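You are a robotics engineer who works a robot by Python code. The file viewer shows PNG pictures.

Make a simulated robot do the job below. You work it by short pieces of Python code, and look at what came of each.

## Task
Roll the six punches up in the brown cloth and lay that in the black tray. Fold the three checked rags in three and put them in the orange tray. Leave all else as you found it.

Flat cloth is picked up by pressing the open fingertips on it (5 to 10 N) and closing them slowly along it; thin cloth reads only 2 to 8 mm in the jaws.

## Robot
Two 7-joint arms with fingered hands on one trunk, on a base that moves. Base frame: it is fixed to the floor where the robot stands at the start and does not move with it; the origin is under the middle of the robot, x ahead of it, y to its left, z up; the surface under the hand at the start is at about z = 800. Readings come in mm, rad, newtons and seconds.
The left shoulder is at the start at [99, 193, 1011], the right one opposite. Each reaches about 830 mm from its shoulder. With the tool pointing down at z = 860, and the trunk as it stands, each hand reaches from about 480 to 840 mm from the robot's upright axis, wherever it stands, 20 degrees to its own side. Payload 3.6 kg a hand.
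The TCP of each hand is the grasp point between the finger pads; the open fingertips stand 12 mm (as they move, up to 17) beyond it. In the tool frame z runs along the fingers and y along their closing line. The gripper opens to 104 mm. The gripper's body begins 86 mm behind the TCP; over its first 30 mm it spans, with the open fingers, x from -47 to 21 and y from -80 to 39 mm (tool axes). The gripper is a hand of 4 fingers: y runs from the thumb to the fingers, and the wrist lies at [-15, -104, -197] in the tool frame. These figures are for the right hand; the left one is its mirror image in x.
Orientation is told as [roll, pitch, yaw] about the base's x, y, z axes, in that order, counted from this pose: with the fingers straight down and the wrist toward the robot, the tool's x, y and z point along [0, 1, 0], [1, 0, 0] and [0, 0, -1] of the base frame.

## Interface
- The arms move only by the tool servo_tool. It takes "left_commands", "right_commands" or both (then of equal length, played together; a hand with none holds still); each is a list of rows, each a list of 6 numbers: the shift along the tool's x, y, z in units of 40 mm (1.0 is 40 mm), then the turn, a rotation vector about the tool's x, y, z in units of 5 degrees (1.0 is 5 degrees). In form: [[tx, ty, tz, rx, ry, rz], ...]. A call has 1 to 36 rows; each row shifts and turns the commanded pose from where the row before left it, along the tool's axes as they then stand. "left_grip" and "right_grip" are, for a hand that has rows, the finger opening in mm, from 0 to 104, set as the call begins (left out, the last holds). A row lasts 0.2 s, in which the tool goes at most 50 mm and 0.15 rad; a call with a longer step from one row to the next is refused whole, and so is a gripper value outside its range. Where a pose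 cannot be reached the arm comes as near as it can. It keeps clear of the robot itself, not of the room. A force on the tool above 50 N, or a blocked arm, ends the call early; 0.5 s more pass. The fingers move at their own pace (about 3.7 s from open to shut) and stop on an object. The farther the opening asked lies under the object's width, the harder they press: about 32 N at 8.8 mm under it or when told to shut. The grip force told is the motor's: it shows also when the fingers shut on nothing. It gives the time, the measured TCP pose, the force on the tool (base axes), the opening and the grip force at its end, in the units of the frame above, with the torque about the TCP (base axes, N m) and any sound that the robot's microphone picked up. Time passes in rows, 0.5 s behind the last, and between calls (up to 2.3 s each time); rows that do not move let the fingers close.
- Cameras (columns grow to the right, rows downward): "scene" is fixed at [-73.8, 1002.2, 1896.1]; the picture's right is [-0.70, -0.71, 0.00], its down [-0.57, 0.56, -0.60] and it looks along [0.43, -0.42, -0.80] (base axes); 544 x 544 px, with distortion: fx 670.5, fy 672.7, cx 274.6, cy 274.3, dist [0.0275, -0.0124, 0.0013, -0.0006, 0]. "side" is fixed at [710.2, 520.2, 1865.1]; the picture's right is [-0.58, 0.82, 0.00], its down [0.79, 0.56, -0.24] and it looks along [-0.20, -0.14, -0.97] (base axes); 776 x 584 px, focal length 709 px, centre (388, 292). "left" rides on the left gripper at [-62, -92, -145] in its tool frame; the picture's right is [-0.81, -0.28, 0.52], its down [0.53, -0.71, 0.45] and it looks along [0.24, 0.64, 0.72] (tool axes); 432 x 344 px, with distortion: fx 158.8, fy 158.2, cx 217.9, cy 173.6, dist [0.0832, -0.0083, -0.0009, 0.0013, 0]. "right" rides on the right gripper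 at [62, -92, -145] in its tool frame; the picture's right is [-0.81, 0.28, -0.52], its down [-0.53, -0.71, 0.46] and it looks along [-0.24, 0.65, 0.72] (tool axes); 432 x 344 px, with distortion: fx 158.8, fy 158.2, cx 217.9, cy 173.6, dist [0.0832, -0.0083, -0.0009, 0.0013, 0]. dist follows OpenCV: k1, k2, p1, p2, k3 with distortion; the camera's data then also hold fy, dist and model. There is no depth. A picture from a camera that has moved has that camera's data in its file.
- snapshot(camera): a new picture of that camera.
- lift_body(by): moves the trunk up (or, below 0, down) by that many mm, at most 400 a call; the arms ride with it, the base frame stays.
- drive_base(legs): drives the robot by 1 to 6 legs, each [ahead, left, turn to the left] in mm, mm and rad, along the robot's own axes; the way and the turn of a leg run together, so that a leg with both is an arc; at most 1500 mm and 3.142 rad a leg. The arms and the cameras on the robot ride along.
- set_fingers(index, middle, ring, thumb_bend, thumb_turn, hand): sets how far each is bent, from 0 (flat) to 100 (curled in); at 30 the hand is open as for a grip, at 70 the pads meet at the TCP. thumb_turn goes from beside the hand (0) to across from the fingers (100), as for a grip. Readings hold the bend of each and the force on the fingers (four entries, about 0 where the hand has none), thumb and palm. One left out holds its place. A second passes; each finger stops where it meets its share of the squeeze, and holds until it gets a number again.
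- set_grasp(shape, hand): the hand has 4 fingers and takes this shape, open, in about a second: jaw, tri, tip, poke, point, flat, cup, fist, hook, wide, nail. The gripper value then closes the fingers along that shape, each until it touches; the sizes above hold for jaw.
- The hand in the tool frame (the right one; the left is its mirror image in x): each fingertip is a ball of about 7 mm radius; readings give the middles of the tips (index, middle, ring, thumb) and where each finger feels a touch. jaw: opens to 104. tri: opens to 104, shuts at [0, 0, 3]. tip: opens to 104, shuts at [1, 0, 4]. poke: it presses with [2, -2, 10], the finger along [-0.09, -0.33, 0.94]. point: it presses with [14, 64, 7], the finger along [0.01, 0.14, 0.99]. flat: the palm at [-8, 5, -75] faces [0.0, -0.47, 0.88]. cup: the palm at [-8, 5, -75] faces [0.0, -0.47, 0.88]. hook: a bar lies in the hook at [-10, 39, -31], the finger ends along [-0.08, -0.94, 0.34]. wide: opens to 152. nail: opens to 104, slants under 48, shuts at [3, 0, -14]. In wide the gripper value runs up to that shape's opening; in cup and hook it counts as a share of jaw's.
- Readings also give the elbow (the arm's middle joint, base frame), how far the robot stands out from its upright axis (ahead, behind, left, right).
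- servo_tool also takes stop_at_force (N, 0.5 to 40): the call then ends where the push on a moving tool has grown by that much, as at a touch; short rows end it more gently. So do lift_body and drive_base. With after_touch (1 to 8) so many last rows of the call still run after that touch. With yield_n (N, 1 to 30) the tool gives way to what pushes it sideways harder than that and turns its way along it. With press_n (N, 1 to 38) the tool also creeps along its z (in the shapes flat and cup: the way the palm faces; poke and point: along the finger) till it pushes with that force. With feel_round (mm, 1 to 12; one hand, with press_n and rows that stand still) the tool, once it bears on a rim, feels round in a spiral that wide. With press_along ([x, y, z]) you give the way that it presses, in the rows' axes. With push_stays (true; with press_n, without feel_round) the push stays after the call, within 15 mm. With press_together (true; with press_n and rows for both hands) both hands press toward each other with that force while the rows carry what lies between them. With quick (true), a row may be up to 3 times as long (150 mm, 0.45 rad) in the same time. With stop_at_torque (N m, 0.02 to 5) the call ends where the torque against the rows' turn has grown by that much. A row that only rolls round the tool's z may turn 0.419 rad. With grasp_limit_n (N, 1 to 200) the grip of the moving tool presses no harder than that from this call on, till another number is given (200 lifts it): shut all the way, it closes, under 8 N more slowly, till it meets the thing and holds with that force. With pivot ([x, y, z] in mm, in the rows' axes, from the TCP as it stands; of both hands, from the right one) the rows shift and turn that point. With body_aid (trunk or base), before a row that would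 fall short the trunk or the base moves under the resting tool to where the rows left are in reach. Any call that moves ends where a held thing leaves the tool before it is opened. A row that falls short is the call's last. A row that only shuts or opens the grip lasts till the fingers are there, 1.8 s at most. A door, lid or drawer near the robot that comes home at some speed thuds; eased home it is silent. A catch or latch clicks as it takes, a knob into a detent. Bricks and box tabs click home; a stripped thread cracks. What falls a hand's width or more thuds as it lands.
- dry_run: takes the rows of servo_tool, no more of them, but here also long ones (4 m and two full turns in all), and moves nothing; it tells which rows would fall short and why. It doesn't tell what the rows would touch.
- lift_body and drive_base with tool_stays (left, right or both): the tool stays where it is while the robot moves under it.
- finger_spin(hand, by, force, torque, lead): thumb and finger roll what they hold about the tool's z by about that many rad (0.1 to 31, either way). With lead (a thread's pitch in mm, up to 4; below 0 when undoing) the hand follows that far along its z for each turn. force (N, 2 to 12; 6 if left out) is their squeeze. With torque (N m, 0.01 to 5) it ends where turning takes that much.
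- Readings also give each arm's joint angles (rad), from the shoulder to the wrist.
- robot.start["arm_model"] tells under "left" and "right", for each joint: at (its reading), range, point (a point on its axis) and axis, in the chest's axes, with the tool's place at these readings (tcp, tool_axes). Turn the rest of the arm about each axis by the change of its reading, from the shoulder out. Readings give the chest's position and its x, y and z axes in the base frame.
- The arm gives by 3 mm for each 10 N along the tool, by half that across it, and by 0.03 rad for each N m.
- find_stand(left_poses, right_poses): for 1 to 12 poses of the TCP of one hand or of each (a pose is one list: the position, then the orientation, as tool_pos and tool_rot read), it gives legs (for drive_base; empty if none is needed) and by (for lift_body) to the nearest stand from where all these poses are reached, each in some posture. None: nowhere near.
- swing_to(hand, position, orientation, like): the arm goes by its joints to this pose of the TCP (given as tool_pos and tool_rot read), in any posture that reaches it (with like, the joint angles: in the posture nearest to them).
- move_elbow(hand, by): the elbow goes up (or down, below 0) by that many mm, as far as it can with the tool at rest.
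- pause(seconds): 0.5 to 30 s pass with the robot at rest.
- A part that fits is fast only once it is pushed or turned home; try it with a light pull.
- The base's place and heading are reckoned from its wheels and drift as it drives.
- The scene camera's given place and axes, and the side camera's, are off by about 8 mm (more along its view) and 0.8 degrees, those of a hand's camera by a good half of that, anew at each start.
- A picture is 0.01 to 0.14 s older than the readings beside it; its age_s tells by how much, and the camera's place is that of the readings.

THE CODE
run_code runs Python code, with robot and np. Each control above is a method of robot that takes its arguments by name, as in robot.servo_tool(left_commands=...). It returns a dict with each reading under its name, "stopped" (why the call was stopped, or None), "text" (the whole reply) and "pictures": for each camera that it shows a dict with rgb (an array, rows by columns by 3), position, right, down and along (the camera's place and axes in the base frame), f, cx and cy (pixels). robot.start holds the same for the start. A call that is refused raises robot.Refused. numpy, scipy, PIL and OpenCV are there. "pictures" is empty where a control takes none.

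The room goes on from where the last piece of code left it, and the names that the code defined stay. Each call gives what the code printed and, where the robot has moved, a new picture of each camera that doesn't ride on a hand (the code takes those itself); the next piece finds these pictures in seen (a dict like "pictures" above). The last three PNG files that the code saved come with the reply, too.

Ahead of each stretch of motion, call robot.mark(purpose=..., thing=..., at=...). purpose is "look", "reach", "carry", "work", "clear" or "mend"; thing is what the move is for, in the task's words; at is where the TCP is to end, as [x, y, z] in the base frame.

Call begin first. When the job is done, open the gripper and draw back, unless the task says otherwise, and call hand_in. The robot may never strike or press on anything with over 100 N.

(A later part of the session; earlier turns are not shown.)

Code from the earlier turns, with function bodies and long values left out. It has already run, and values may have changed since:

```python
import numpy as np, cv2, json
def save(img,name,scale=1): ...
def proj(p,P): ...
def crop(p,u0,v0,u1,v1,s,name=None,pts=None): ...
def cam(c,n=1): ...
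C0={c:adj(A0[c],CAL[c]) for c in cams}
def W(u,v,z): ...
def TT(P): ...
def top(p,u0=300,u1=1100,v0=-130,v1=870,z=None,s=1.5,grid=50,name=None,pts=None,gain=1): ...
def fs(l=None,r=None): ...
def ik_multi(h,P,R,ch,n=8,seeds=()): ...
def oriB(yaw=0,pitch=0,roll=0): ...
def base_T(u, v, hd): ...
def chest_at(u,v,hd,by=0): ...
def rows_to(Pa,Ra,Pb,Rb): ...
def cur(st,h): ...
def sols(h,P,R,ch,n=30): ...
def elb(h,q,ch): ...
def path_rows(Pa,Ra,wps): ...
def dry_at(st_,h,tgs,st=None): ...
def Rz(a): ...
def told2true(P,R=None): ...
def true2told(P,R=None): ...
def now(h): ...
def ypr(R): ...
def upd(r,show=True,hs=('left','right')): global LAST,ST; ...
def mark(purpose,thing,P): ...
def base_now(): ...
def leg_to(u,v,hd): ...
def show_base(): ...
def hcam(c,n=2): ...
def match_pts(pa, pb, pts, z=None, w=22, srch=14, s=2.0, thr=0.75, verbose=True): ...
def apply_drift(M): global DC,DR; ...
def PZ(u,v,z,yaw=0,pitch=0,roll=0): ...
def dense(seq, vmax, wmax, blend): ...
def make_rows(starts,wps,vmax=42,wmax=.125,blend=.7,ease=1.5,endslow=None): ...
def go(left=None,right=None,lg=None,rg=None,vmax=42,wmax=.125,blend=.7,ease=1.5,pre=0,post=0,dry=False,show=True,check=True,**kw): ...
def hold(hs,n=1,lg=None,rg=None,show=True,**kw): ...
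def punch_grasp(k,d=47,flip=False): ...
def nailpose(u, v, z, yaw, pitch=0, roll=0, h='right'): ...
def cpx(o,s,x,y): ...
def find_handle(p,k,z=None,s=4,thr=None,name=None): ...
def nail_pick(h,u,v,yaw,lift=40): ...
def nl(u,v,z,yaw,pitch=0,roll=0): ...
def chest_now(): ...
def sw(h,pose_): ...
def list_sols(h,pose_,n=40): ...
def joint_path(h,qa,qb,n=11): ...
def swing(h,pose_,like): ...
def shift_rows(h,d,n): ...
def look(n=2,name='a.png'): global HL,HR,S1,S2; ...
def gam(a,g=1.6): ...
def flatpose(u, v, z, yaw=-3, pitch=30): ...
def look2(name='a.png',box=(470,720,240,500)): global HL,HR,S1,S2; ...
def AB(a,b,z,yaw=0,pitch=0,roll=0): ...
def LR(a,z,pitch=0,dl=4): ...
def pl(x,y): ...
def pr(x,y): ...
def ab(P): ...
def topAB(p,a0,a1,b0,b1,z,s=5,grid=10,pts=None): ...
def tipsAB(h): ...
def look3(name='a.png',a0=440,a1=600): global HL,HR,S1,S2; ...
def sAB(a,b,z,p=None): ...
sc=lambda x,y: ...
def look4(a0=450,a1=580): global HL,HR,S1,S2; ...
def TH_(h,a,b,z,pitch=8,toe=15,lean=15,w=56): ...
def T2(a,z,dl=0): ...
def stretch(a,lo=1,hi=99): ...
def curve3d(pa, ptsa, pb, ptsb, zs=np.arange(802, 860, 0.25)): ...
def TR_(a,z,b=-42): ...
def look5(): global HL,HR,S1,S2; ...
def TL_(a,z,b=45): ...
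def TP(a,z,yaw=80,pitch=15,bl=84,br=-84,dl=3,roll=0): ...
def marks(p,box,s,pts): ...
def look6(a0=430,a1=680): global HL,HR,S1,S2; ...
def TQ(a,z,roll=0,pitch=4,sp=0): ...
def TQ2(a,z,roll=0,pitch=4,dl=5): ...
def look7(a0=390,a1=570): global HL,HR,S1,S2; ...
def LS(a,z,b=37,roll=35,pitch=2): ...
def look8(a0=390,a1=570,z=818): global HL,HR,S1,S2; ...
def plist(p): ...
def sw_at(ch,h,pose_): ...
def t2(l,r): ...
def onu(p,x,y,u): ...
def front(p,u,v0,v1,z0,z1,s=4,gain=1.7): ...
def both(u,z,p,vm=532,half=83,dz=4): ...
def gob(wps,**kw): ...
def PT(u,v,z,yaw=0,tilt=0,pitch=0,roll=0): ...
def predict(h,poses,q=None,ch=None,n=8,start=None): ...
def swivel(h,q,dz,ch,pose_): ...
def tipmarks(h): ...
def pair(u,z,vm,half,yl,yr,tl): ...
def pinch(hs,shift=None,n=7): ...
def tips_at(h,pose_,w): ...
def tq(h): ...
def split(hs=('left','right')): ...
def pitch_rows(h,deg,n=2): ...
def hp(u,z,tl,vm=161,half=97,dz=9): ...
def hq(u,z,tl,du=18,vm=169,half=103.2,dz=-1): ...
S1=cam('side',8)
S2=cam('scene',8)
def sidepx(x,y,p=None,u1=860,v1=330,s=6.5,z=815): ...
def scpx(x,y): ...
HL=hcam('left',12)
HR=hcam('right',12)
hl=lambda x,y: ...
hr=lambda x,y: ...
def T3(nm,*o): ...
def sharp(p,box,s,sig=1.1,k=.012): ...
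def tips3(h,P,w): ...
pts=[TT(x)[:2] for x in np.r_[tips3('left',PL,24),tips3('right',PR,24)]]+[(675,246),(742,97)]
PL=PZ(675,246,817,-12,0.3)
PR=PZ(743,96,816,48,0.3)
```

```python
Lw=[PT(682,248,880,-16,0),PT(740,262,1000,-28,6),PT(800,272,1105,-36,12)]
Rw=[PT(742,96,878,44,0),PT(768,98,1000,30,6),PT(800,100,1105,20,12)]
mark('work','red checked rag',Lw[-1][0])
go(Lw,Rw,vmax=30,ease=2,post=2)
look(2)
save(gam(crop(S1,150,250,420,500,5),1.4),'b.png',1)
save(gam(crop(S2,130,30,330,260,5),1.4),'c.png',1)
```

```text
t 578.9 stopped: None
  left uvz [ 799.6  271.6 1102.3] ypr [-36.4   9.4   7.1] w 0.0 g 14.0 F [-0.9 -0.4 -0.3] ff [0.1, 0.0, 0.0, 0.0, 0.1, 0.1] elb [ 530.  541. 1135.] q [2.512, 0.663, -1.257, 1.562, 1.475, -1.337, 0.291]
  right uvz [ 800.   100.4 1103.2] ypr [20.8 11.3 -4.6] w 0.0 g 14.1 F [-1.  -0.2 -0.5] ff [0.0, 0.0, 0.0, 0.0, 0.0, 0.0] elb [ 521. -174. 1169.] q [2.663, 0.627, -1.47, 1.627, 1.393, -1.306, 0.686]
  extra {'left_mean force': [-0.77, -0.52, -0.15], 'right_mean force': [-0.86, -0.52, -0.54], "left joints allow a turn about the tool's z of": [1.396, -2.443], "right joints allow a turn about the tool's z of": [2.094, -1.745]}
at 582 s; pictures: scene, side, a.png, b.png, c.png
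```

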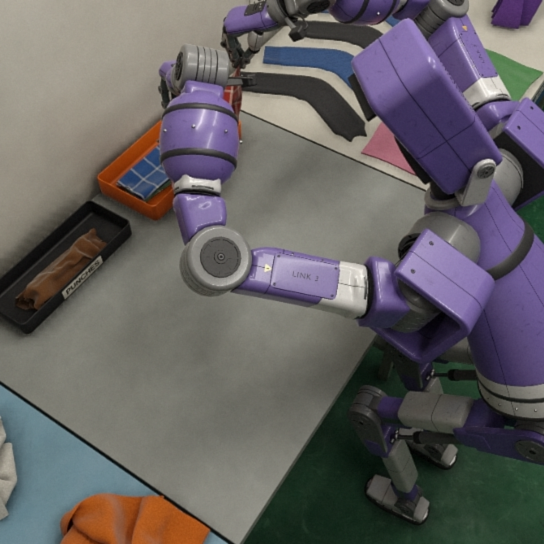

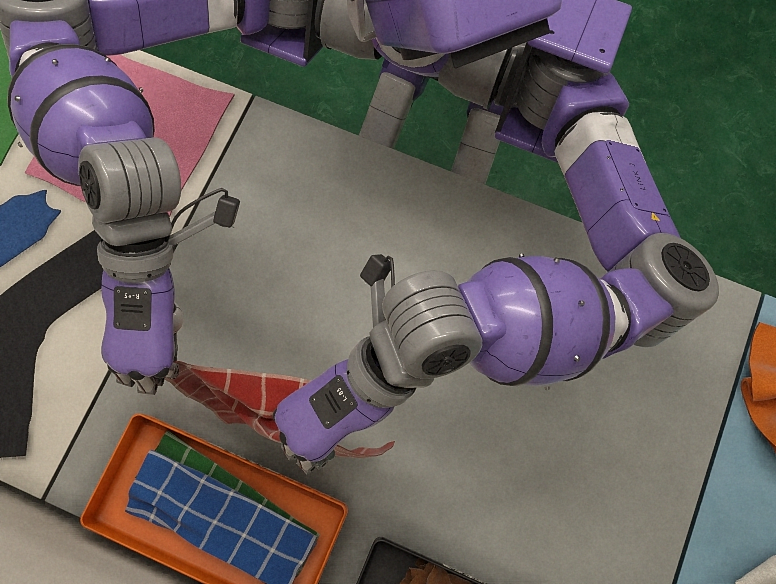

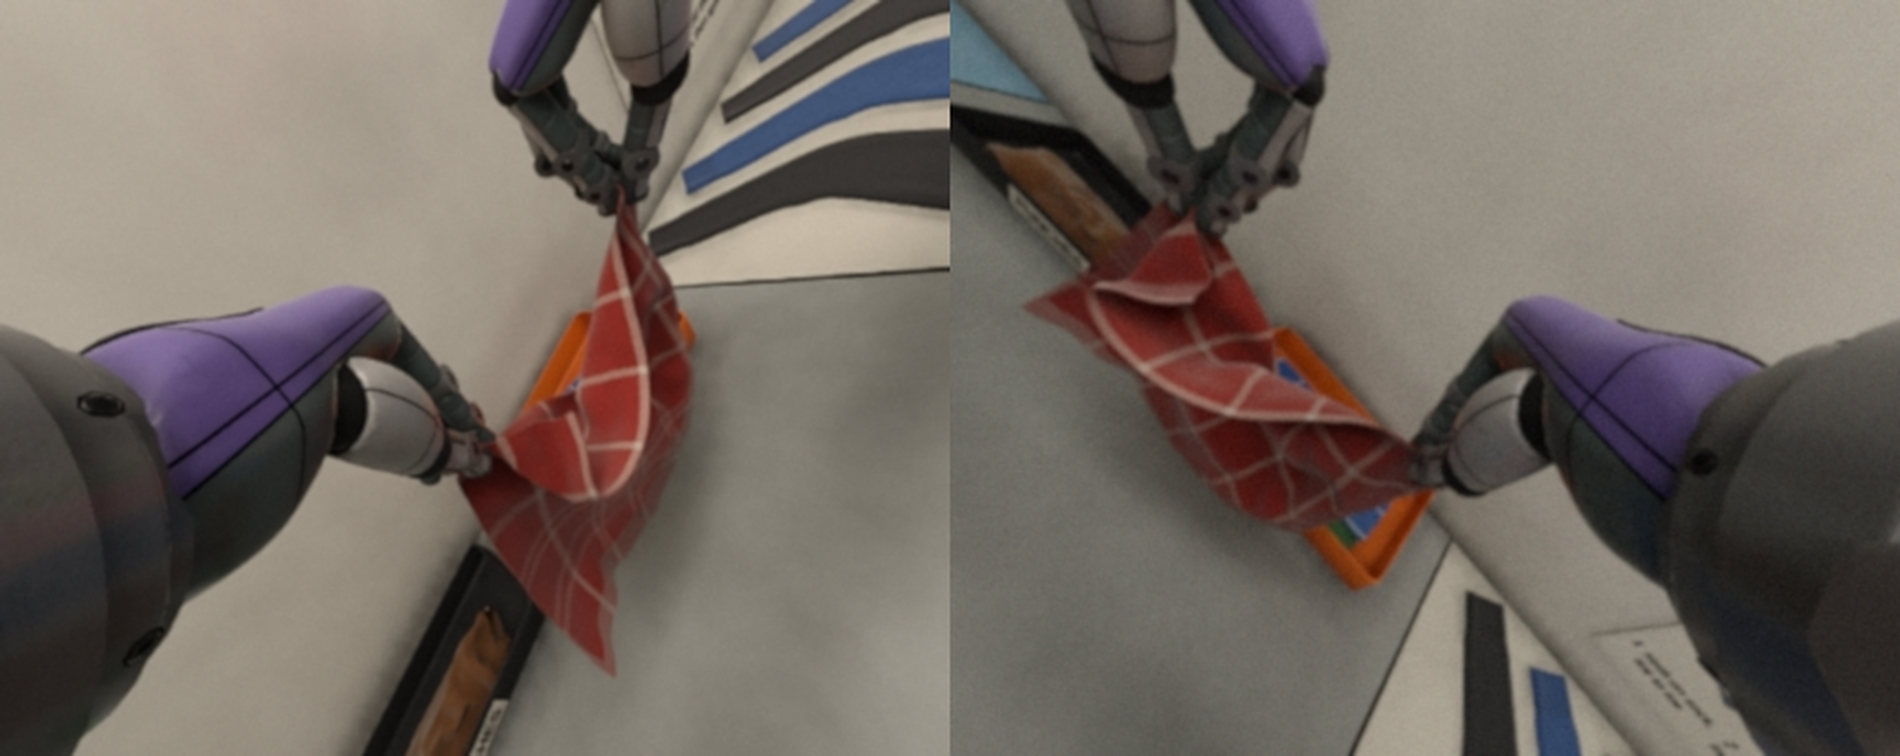

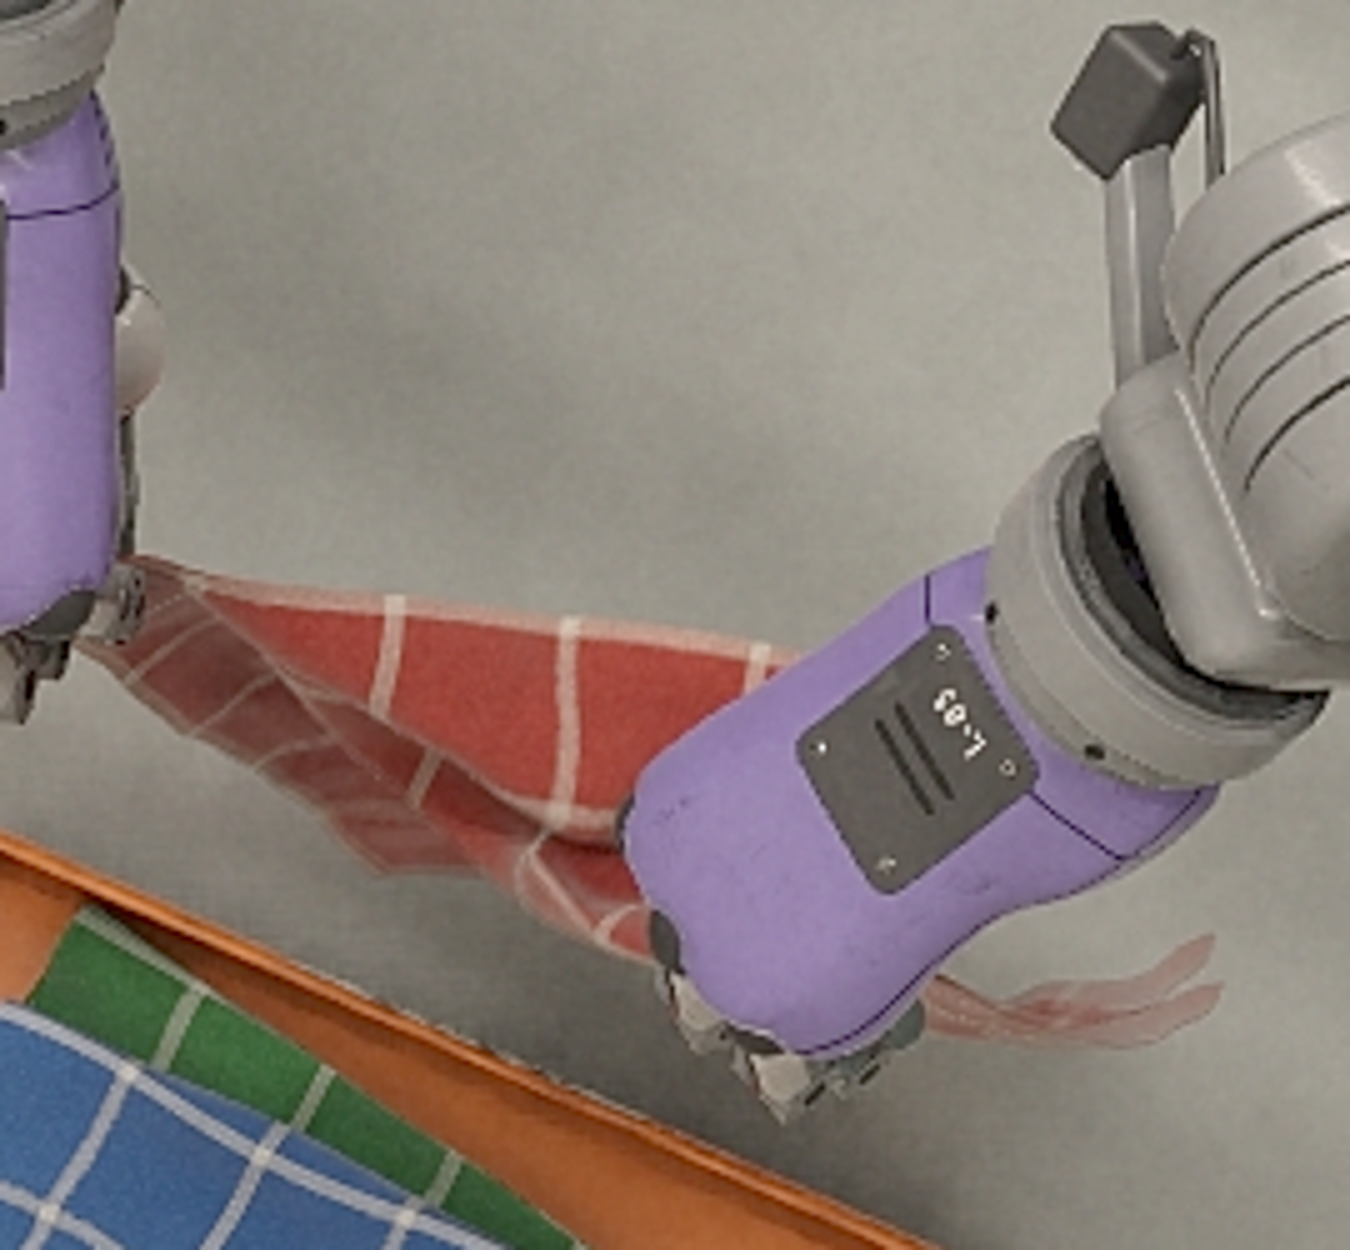

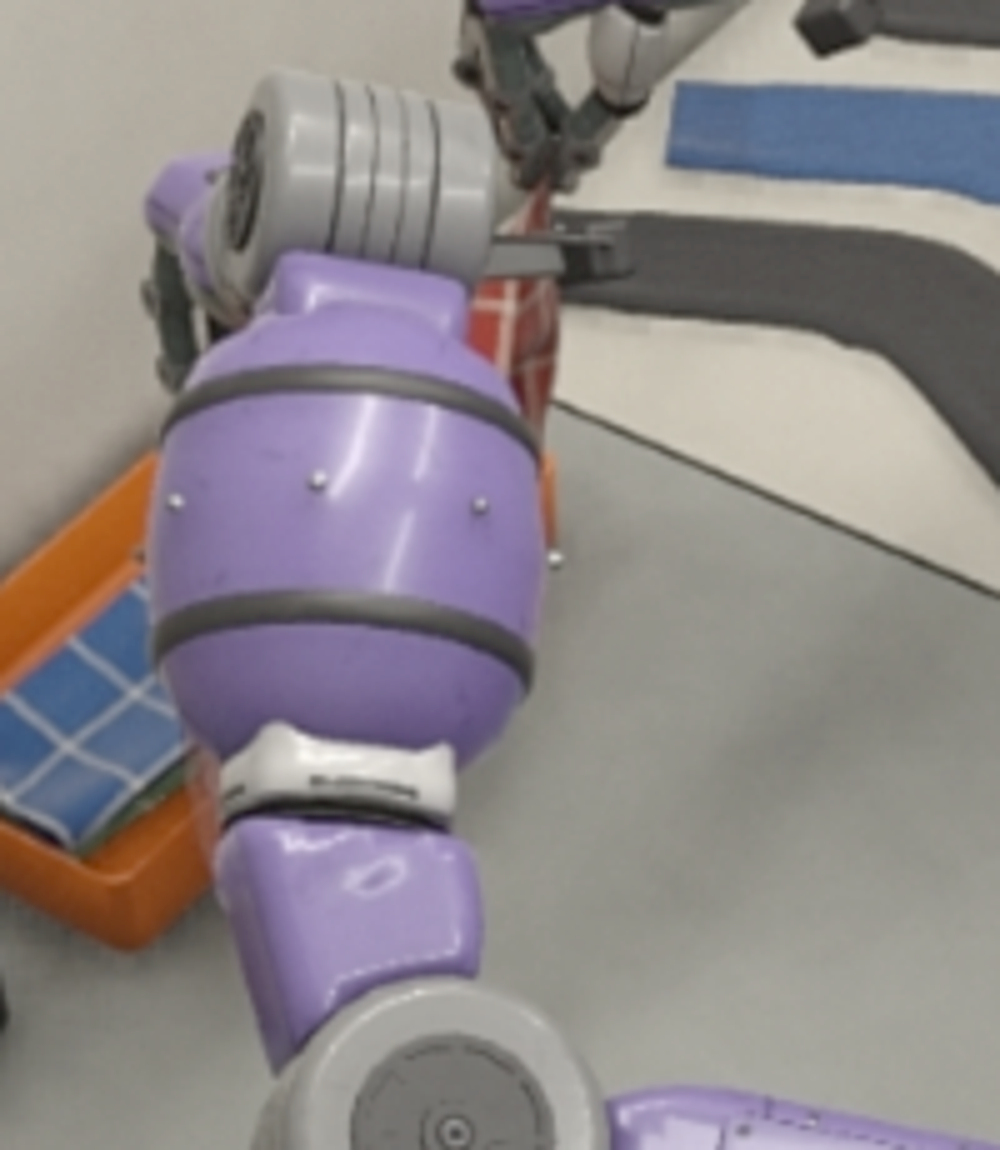

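```python
HL=hcam('left',10);HR=hcam('right',10);S1=cam('side',4)
save(sharp(HL,(190,70,340,320),5.5),'a.png',1)
save(sharp(HR,(20,70,240,260),6.5),'b.png',1)
save(top(S1,700,900,40,400,z=1080,s=4.5,grid=20,gain=1.5),'c.png',1)
print(TT(HL['position']).round(),TT(HR['position']).round())
```

```text
[ 657.  274. 1223.] [ 657.  128. 1230.]
at 582 s; pictures: a.png, b.png, c.png
```

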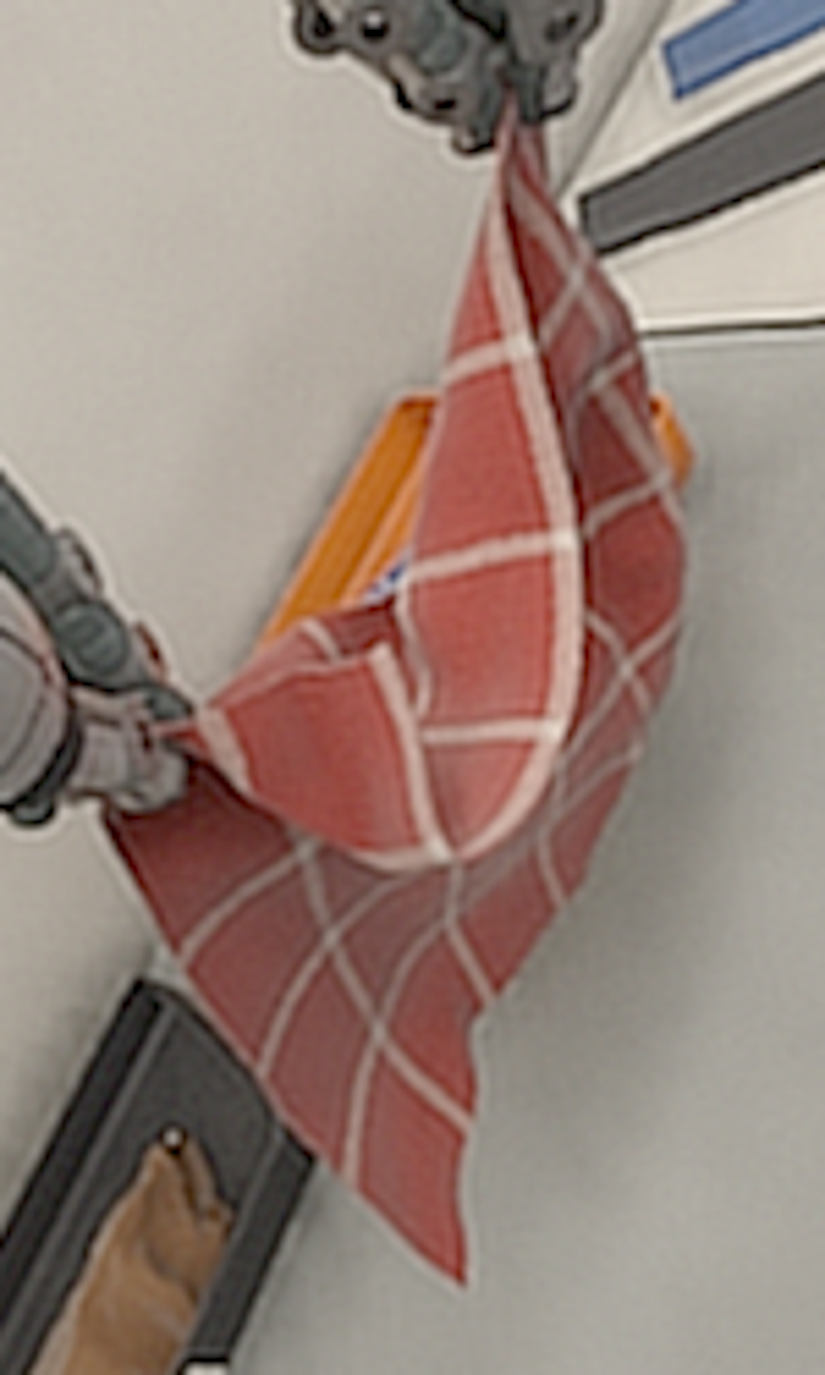

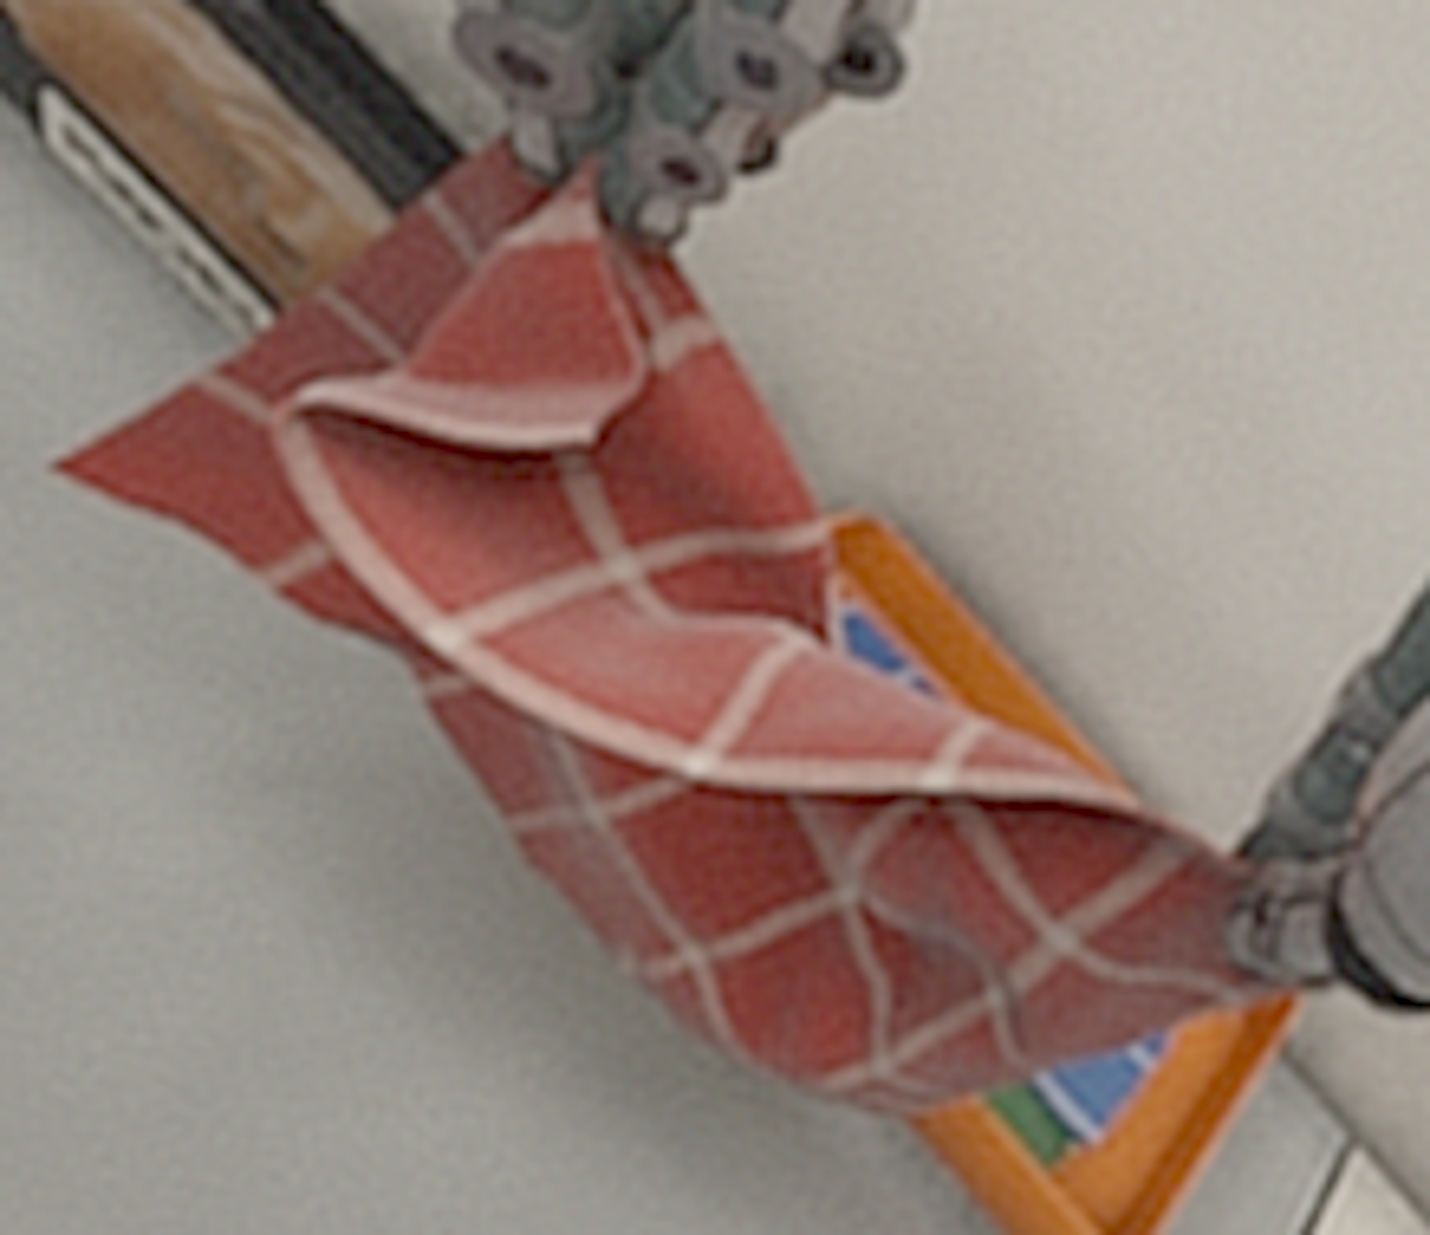

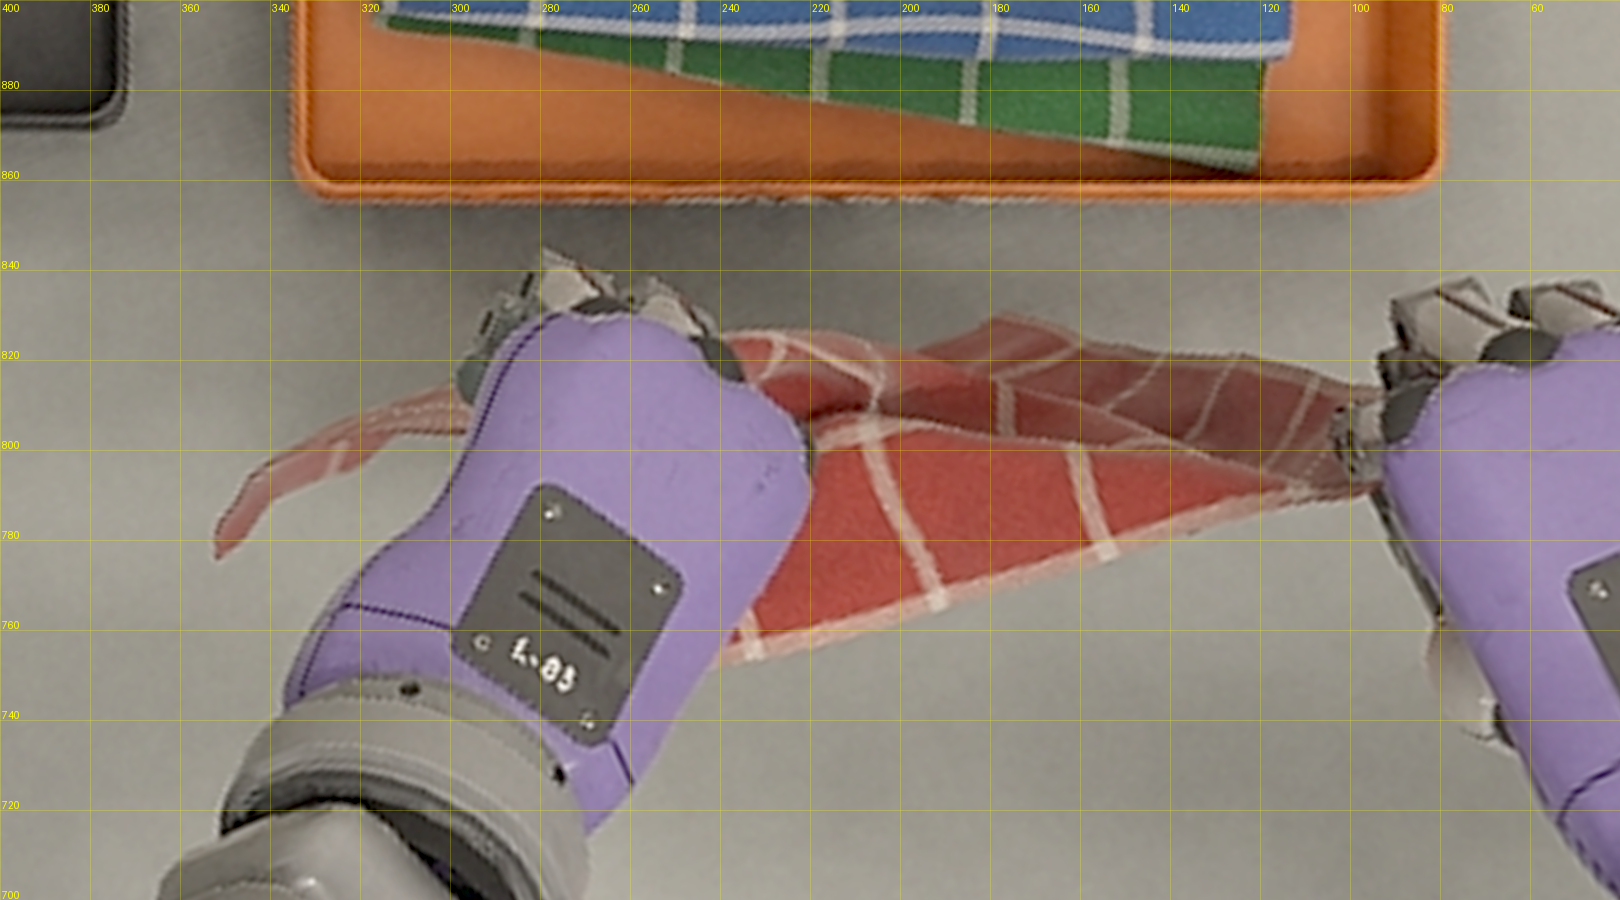

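```python
Lw=[PT(835,276,1050,-33,14),PT(858,276,1018,-30,14)]
Rw=[PT(835,75,1088,20,14),PT(858,62,1078,20,14)]
L2=[PT(850,276,985,-30,12),PT(800,276,948,-30,10),PT(738,276,905,-30,6),PT(680,276,872,-30,3),PT(662,276,850,-30,0),PT(664,276,818,-30,0)]
R2=[PT(850,62,1045,20,12),PT(798,62,1008,22,10),PT(728,62,958,25,6),PT(655,62,905,30,3),PT(612,62,862,34,0),PT(594,62,818,36,0)]
print(go(Lw+L2,Rw+R2,dry=True))
predict('right',Rw+R2);predict('left',Lw+L2);
mark('work','red checked rag',Lw[-1][0])
go(Lw,Rw,vmax=18,ease=2,post=2)
look(2)
save(np.hstack([front(HL,855,20,340,790,1100,s=2.9,gain=1.6),front(HR,855,20,340,790,1100,s=2.9,gain=1.6)]),'b.png',1)
```

```text
14 rows {'right hand would fall short': 'row 14 (row 14: joint 4 at its end (1 is at the shoulder); short by 7.0 mm and 0.0 rad; the last pose is in reach with the trunk moved by 50.0 mm; with body_aid the robot looks for a place from which the rows are in reach)'}
{'right hand would fall short': 'row 14 (row 14: joint 4 at its end (1 is at the shoulder); short by 7.0 mm and 0.0 rad; the last pose is in reach with the trunk moved by 50.0 mm; with body_aid the robot looks for a place from which the rows are in reach)'}
  right [ 835.   75. 1088.] err 0.1 0.0 elb [ 523. -182. 1153.] sw 468 [ 2.61  0.66 -1.49  1.56  1.35 -1.22  0.6 ]
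  right [ 858.   62. 1078.] err 0.0 0.0 elb [ 528. -179. 1146.] sw 484 [ 2.57  0.65 -1.49  1.48  1.35 -1.17  0.53]
  right [ 850.   62. 1045.] err 0.0 0.0 elb [ 527. -188. 1133.] sw 471 [ 2.53  0.68 -1.51  1.55  1.33 -1.16  0.57]
  right [ 798.   62. 1008.] err 0.0 0.0 elb [ 508. -218. 1119.] sw 418 [ 2.51  0.8  -1.53  1.81  1.31 -1.17  0.69]
  right [728.  62. 958.] err 0.1 0.0 elb [ 483. -247. 1102.] sw 353 [ 2.47  0.93 -1.55  2.09  1.29 -1.18  0.8 ]
  right [655.  62. 905.] err 0.2 0.0 elb [ 456. -272. 1080.] sw 286 [ 2.4   1.06 -1.59  2.35  1.23 -1.15  0.87]
  right [612.  62. 862.] err 0.1 0.0 elb [ 442. -283. 1063.] sw 253 [ 2.32  1.12 -1.65  2.48  1.16 -1.1   0.88]
  right [594.  62. 818.] err 8.2 0.018 elb [ 438. -286. 1034.] sw 239 [ 2.14  1.14 -1.64  2.48  1.01 -1.05  0.85]
  left [ 835.  276. 1050.] err 0.1 0.0 elb [ 535.  545. 1107.] sw 464 [ 2.41  0.68 -1.31  1.58  1.35 -1.2   0.33]
  left [ 858.  276. 1018.] err 0.0 0.0 elb [ 542.  539. 1093.] sw 472 [ 2.35  0.66 -1.34  1.54  1.27 -1.14  0.38]
  left [850. 276. 985.] err 0.0 0.0 elb [ 540.  546. 1079.] sw 462 [ 2.3   0.68 -1.36  1.59  1.25 -1.12  0.41]
  left [800. 276. 948.] err 0.0 0.0 elb [ 522.  572. 1065.] sw 412 [ 2.25  0.79 -1.38  1.84  1.19 -1.13  0.57]
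  left [738. 276. 905.] err 0.1 0.0 elb [ 502.  595. 1050.] sw 357 [ 2.2   0.89 -1.41  2.07  1.14 -1.16  0.72]
  left [680. 276. 872.] err 0.1 0.0 elb [ 484.  611. 1038.] sw 307 [ 2.14  0.96 -1.44  2.27  1.08 -1.19  0.85]
  left [662. 276. 850.] err 0.0 0.0 elb [ 481.  613. 1030.] sw 299 [ 2.11  0.98 -1.46  2.3   1.07 -1.19  0.88]
  left [664. 276. 818.] err 0.0 0.0 elb [ 480.  612. 1015.] sw 302 [ 2.04  0.97 -1.51  2.29  0.97 -1.14  0.9 ]
t 583.9 stopped: None
  left uvz [ 858.6  276.2 1017.8] ypr [-30.9  12.2   7.4] w 0.0 g 13.7 F [-1.1 -0.3 -0.1] ff [0.0, 0.0, 0.1, 0.1, 0.0, 0.0] elb [ 544.  539. 1089.] q [2.334, 0.656, -1.316, 1.543, 1.255, -1.152, 0.368]
  right uvz [ 857.7   62.  1077. ] ypr [20.4 12.9 -4.8] w 0.0 g 14.1 F [-1.  -0.2 -0.2] ff [0.0, 0.1, 0.0, 0.1, 0.1, 0.1] elb [ 529. -179. 1143.] q [2.56, 0.646, -1.473, 1.477, 1.344, -1.187, 0.529]
  extra {'left_mean force': [-0.96, -0.49, -0.26], 'right_mean force': [-0.89, -0.38, -0.31], "left joints allow a turn about the tool's z of": [1.222, -2.269], "right joints allow a turn about the tool's z of": [1.92, -1.222]}
at 585 s; pictures: scene, side, a.png, b.png
```

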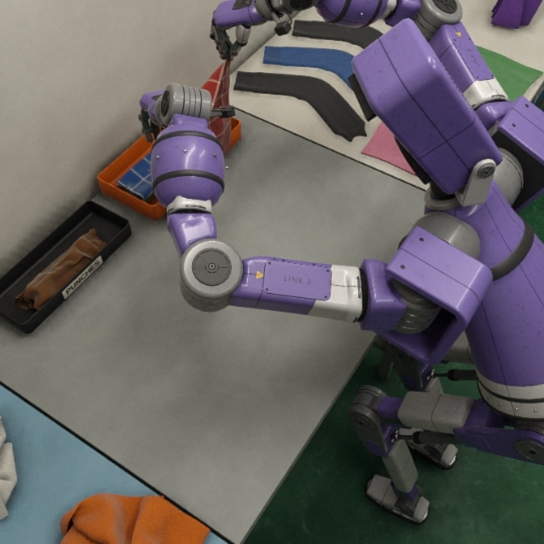

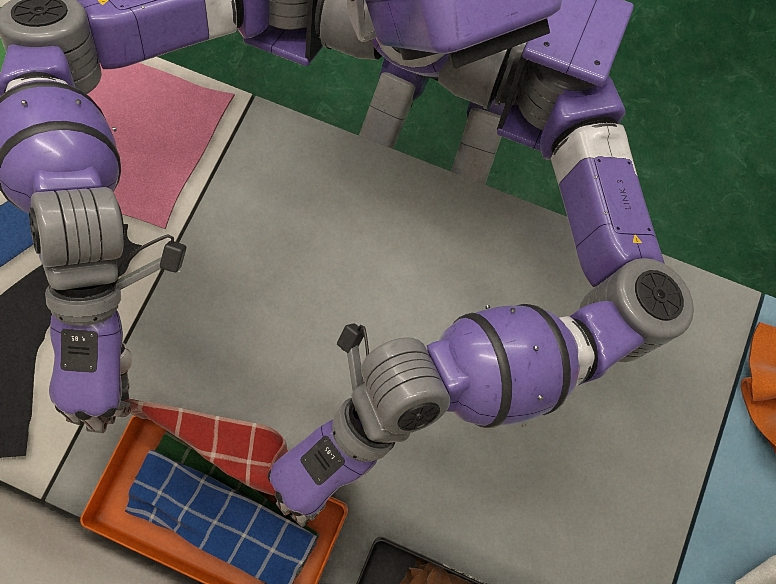

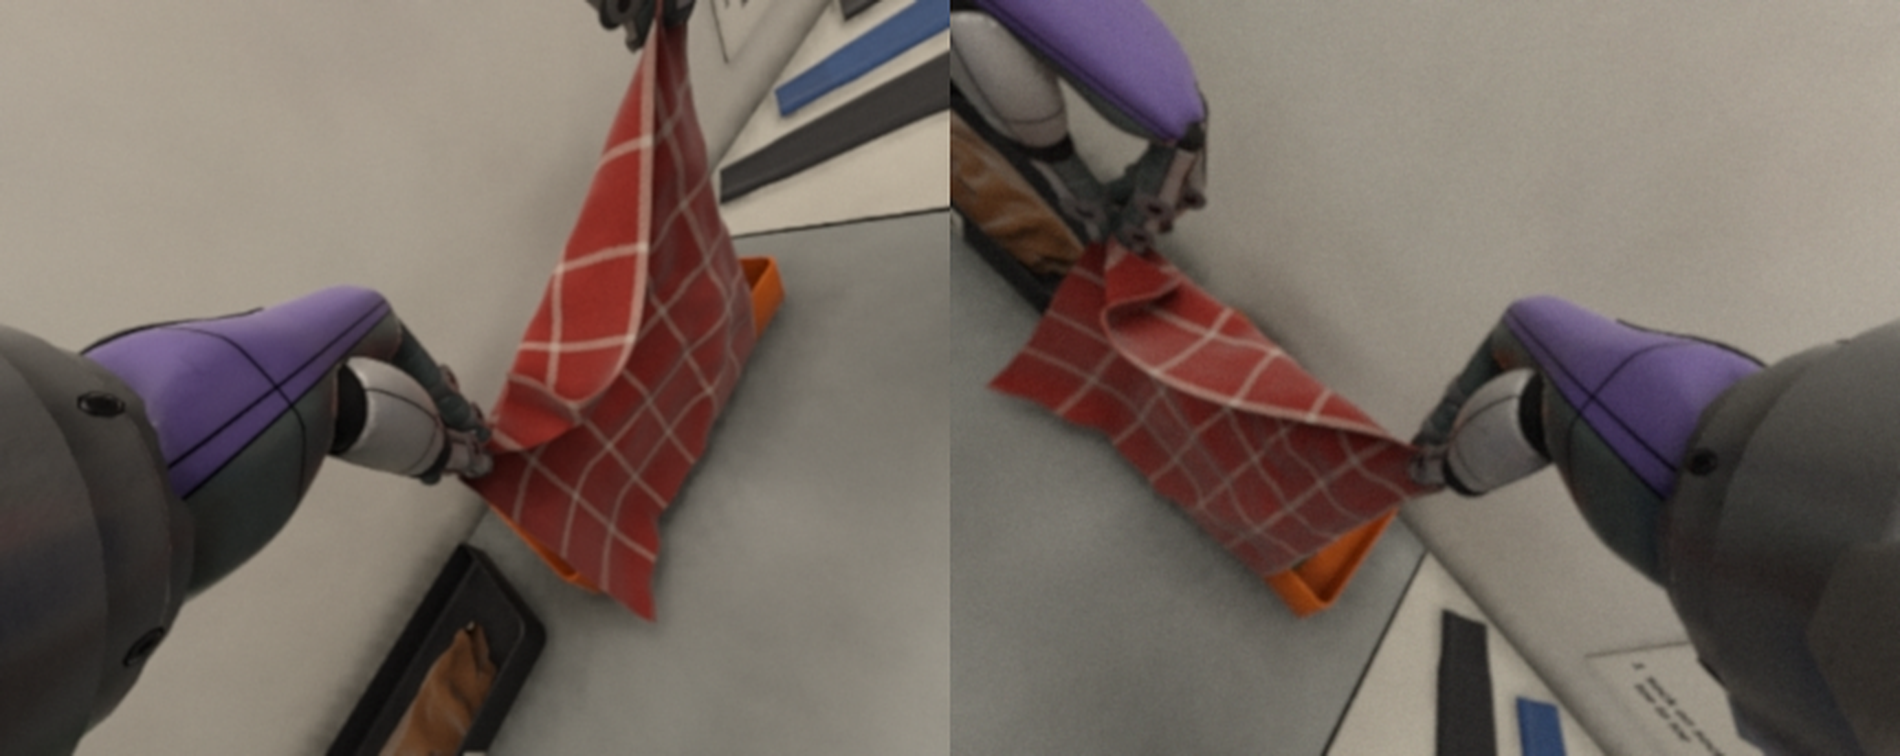

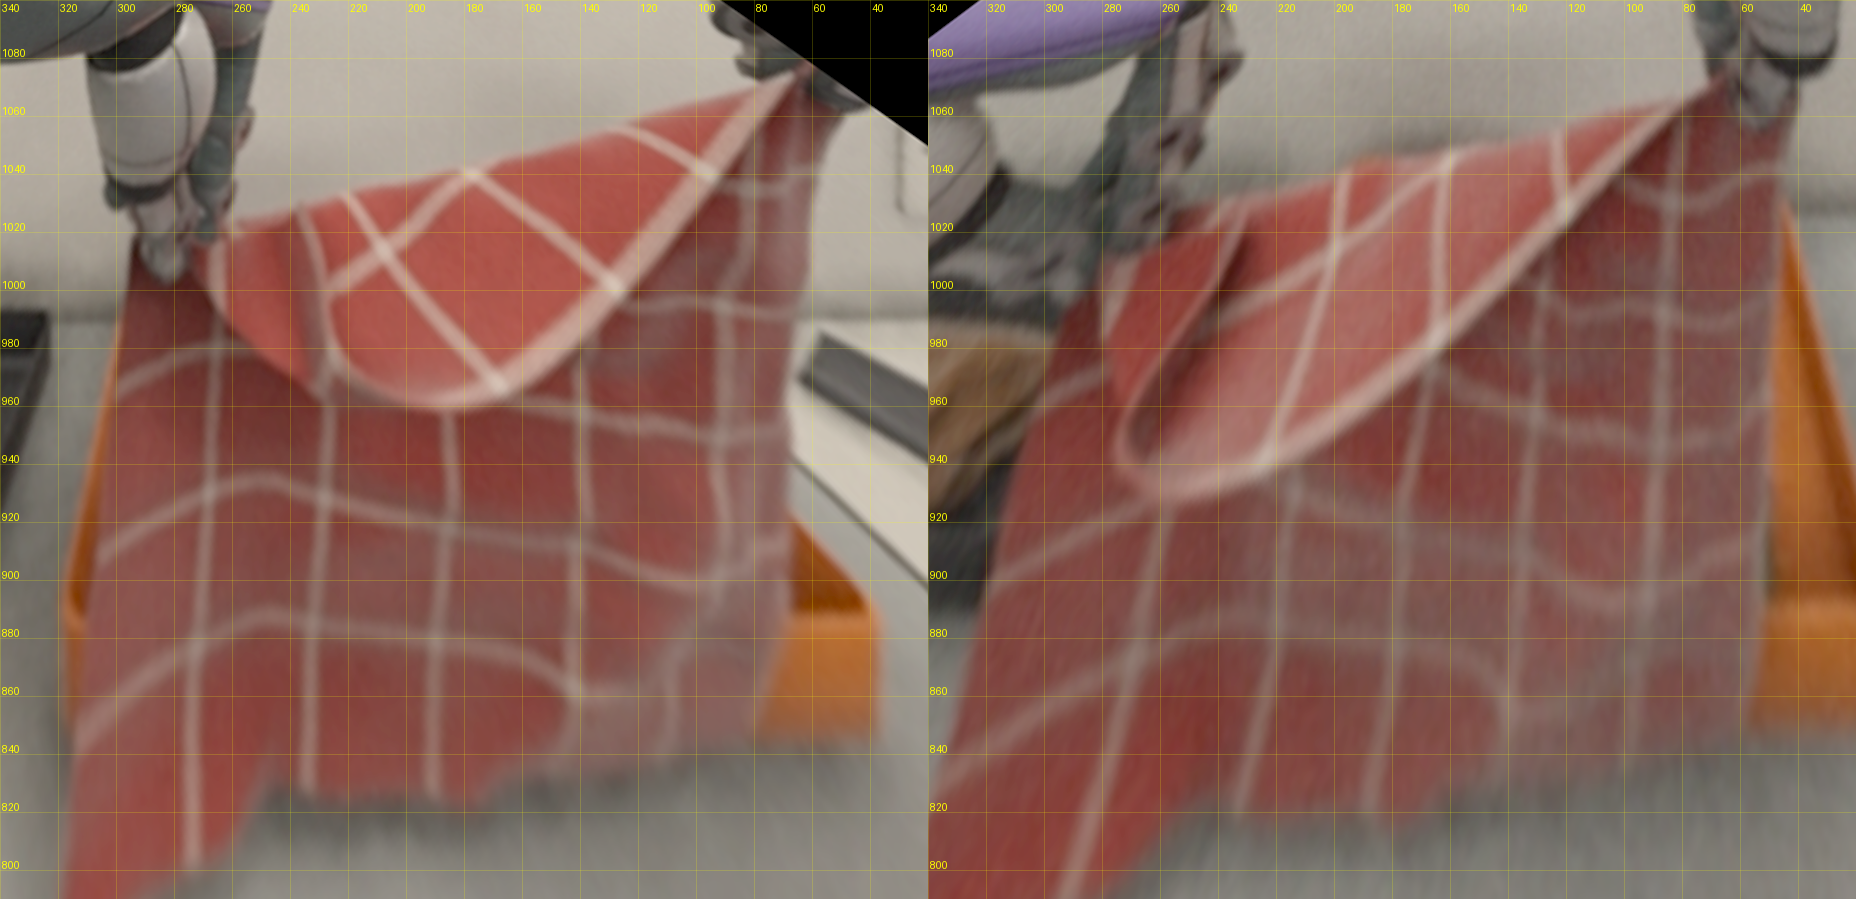

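```python
def fp(p,x,y,u=855,v1=340,z1=1100,s=2.9):
    q=proj(p,W(u,v1-x/s,z1-y/s));return (p,float(q[0]),float(q[1]))
print(t2((655,620),(988,386)))
for nm,a,b in [('l1',(193,868),(135,900)),('l2',(307,795),(312,820)),('l3',(433,795),(442,825)),('l4',(565,772),(573,790)),('l5',(670,762),(700,770)),('cR',(755,745),(810,745)),('x51',(197,652),(205,665)),('x53',(437,642),(468,650)),('L1w',(503,387),(337,463)),('L2w',(620,290),(510,338))]:
    T3(nm,fp(HL,*a),fp(HR,*b))
```

```text
(array([821., 306., 837.]), array([0.7, 0.7]))
l1 [841. 273. 832.] [0.6 0.6]
l2 [857. 233. 817.] [1.9 1.9]
l3 [857. 188. 816.] [2.3 2.3]
l4 [856. 143. 828.] [1.4 1.4]
l5 [863.  99. 819.] [1.3 1.3]
cR [870.  58. 810.] [1.5 1.5]
x51 [858. 272. 867.] [1.4 1.4]
x53 [864. 183. 860.] [1.6 1.6]
L1w [ 820.  190. 1006.] [0.9 0.9]
L2w [ 829.  151. 1023.] [0.5 0.5]
at 585 s; pictures: none, as the robot has not moved
```

```python
L2=[PT(852,276,989,-30,13),PT(825,276,966,-28,12),PT(782,276,934,-24,10),PT(728,276,897,-20,7),PT(680,276,873,-16,4),PT(660,276,851,-14,1),PT(659,276,820,-14,0)]
R2=[PT(852,62,1050,20,13),PT(825,62,1027,21,11),PT(780,62,993,23,8),PT(720,62,949,26,4),PT(655,62,900,29,-2),PT(612,62,858,32,-7),PT(596,63,820,33,-9)]
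print(go(L2,R2,dry=True,vmax=20))
mark('work','red checked rag',L2[-1][0])
go(L2,R2,vmax=20,ease=2)
look(2)
save(top(S1,540,900,-10,360,z=803,s=4,grid=20,gain=1.3),'b.png',1)
```

```text
21 rows ok
{}
t 589.8 stopped: None
  left uvz [659.1 275.4 820.3] ypr [-14.    0.4  -0.2] w 0.0 g 14.3 F [-0.7 -0.7  0.1] ff [0.1, 0.0, 0.0, 0.0, 0.0, 0.0] elb [ 495.  599. 1012.] q [2.039, 0.906, -1.506, 2.356, 0.848, -1.368, 1.258]
  right uvz [597.   63.7 818.9] ypr [33.2 -7.1  4.8] w 0.0 g 14.1 F [0.  0.  0.3] ff [0.0, 0.0, 0.1, 0.0, 0.1, 0.0] elb [ 451. -279. 1045.] q [2.218, 1.094, -1.674, 2.423, 1.185, -1.089, 0.873]
  extra {"left joints allow a turn about the tool's z of": [4.014, -1.745], "right joints allow a turn about the tool's z of": [2.618, -3.84]}
at 590 s; pictures: scene, side, a.png, b.png
```

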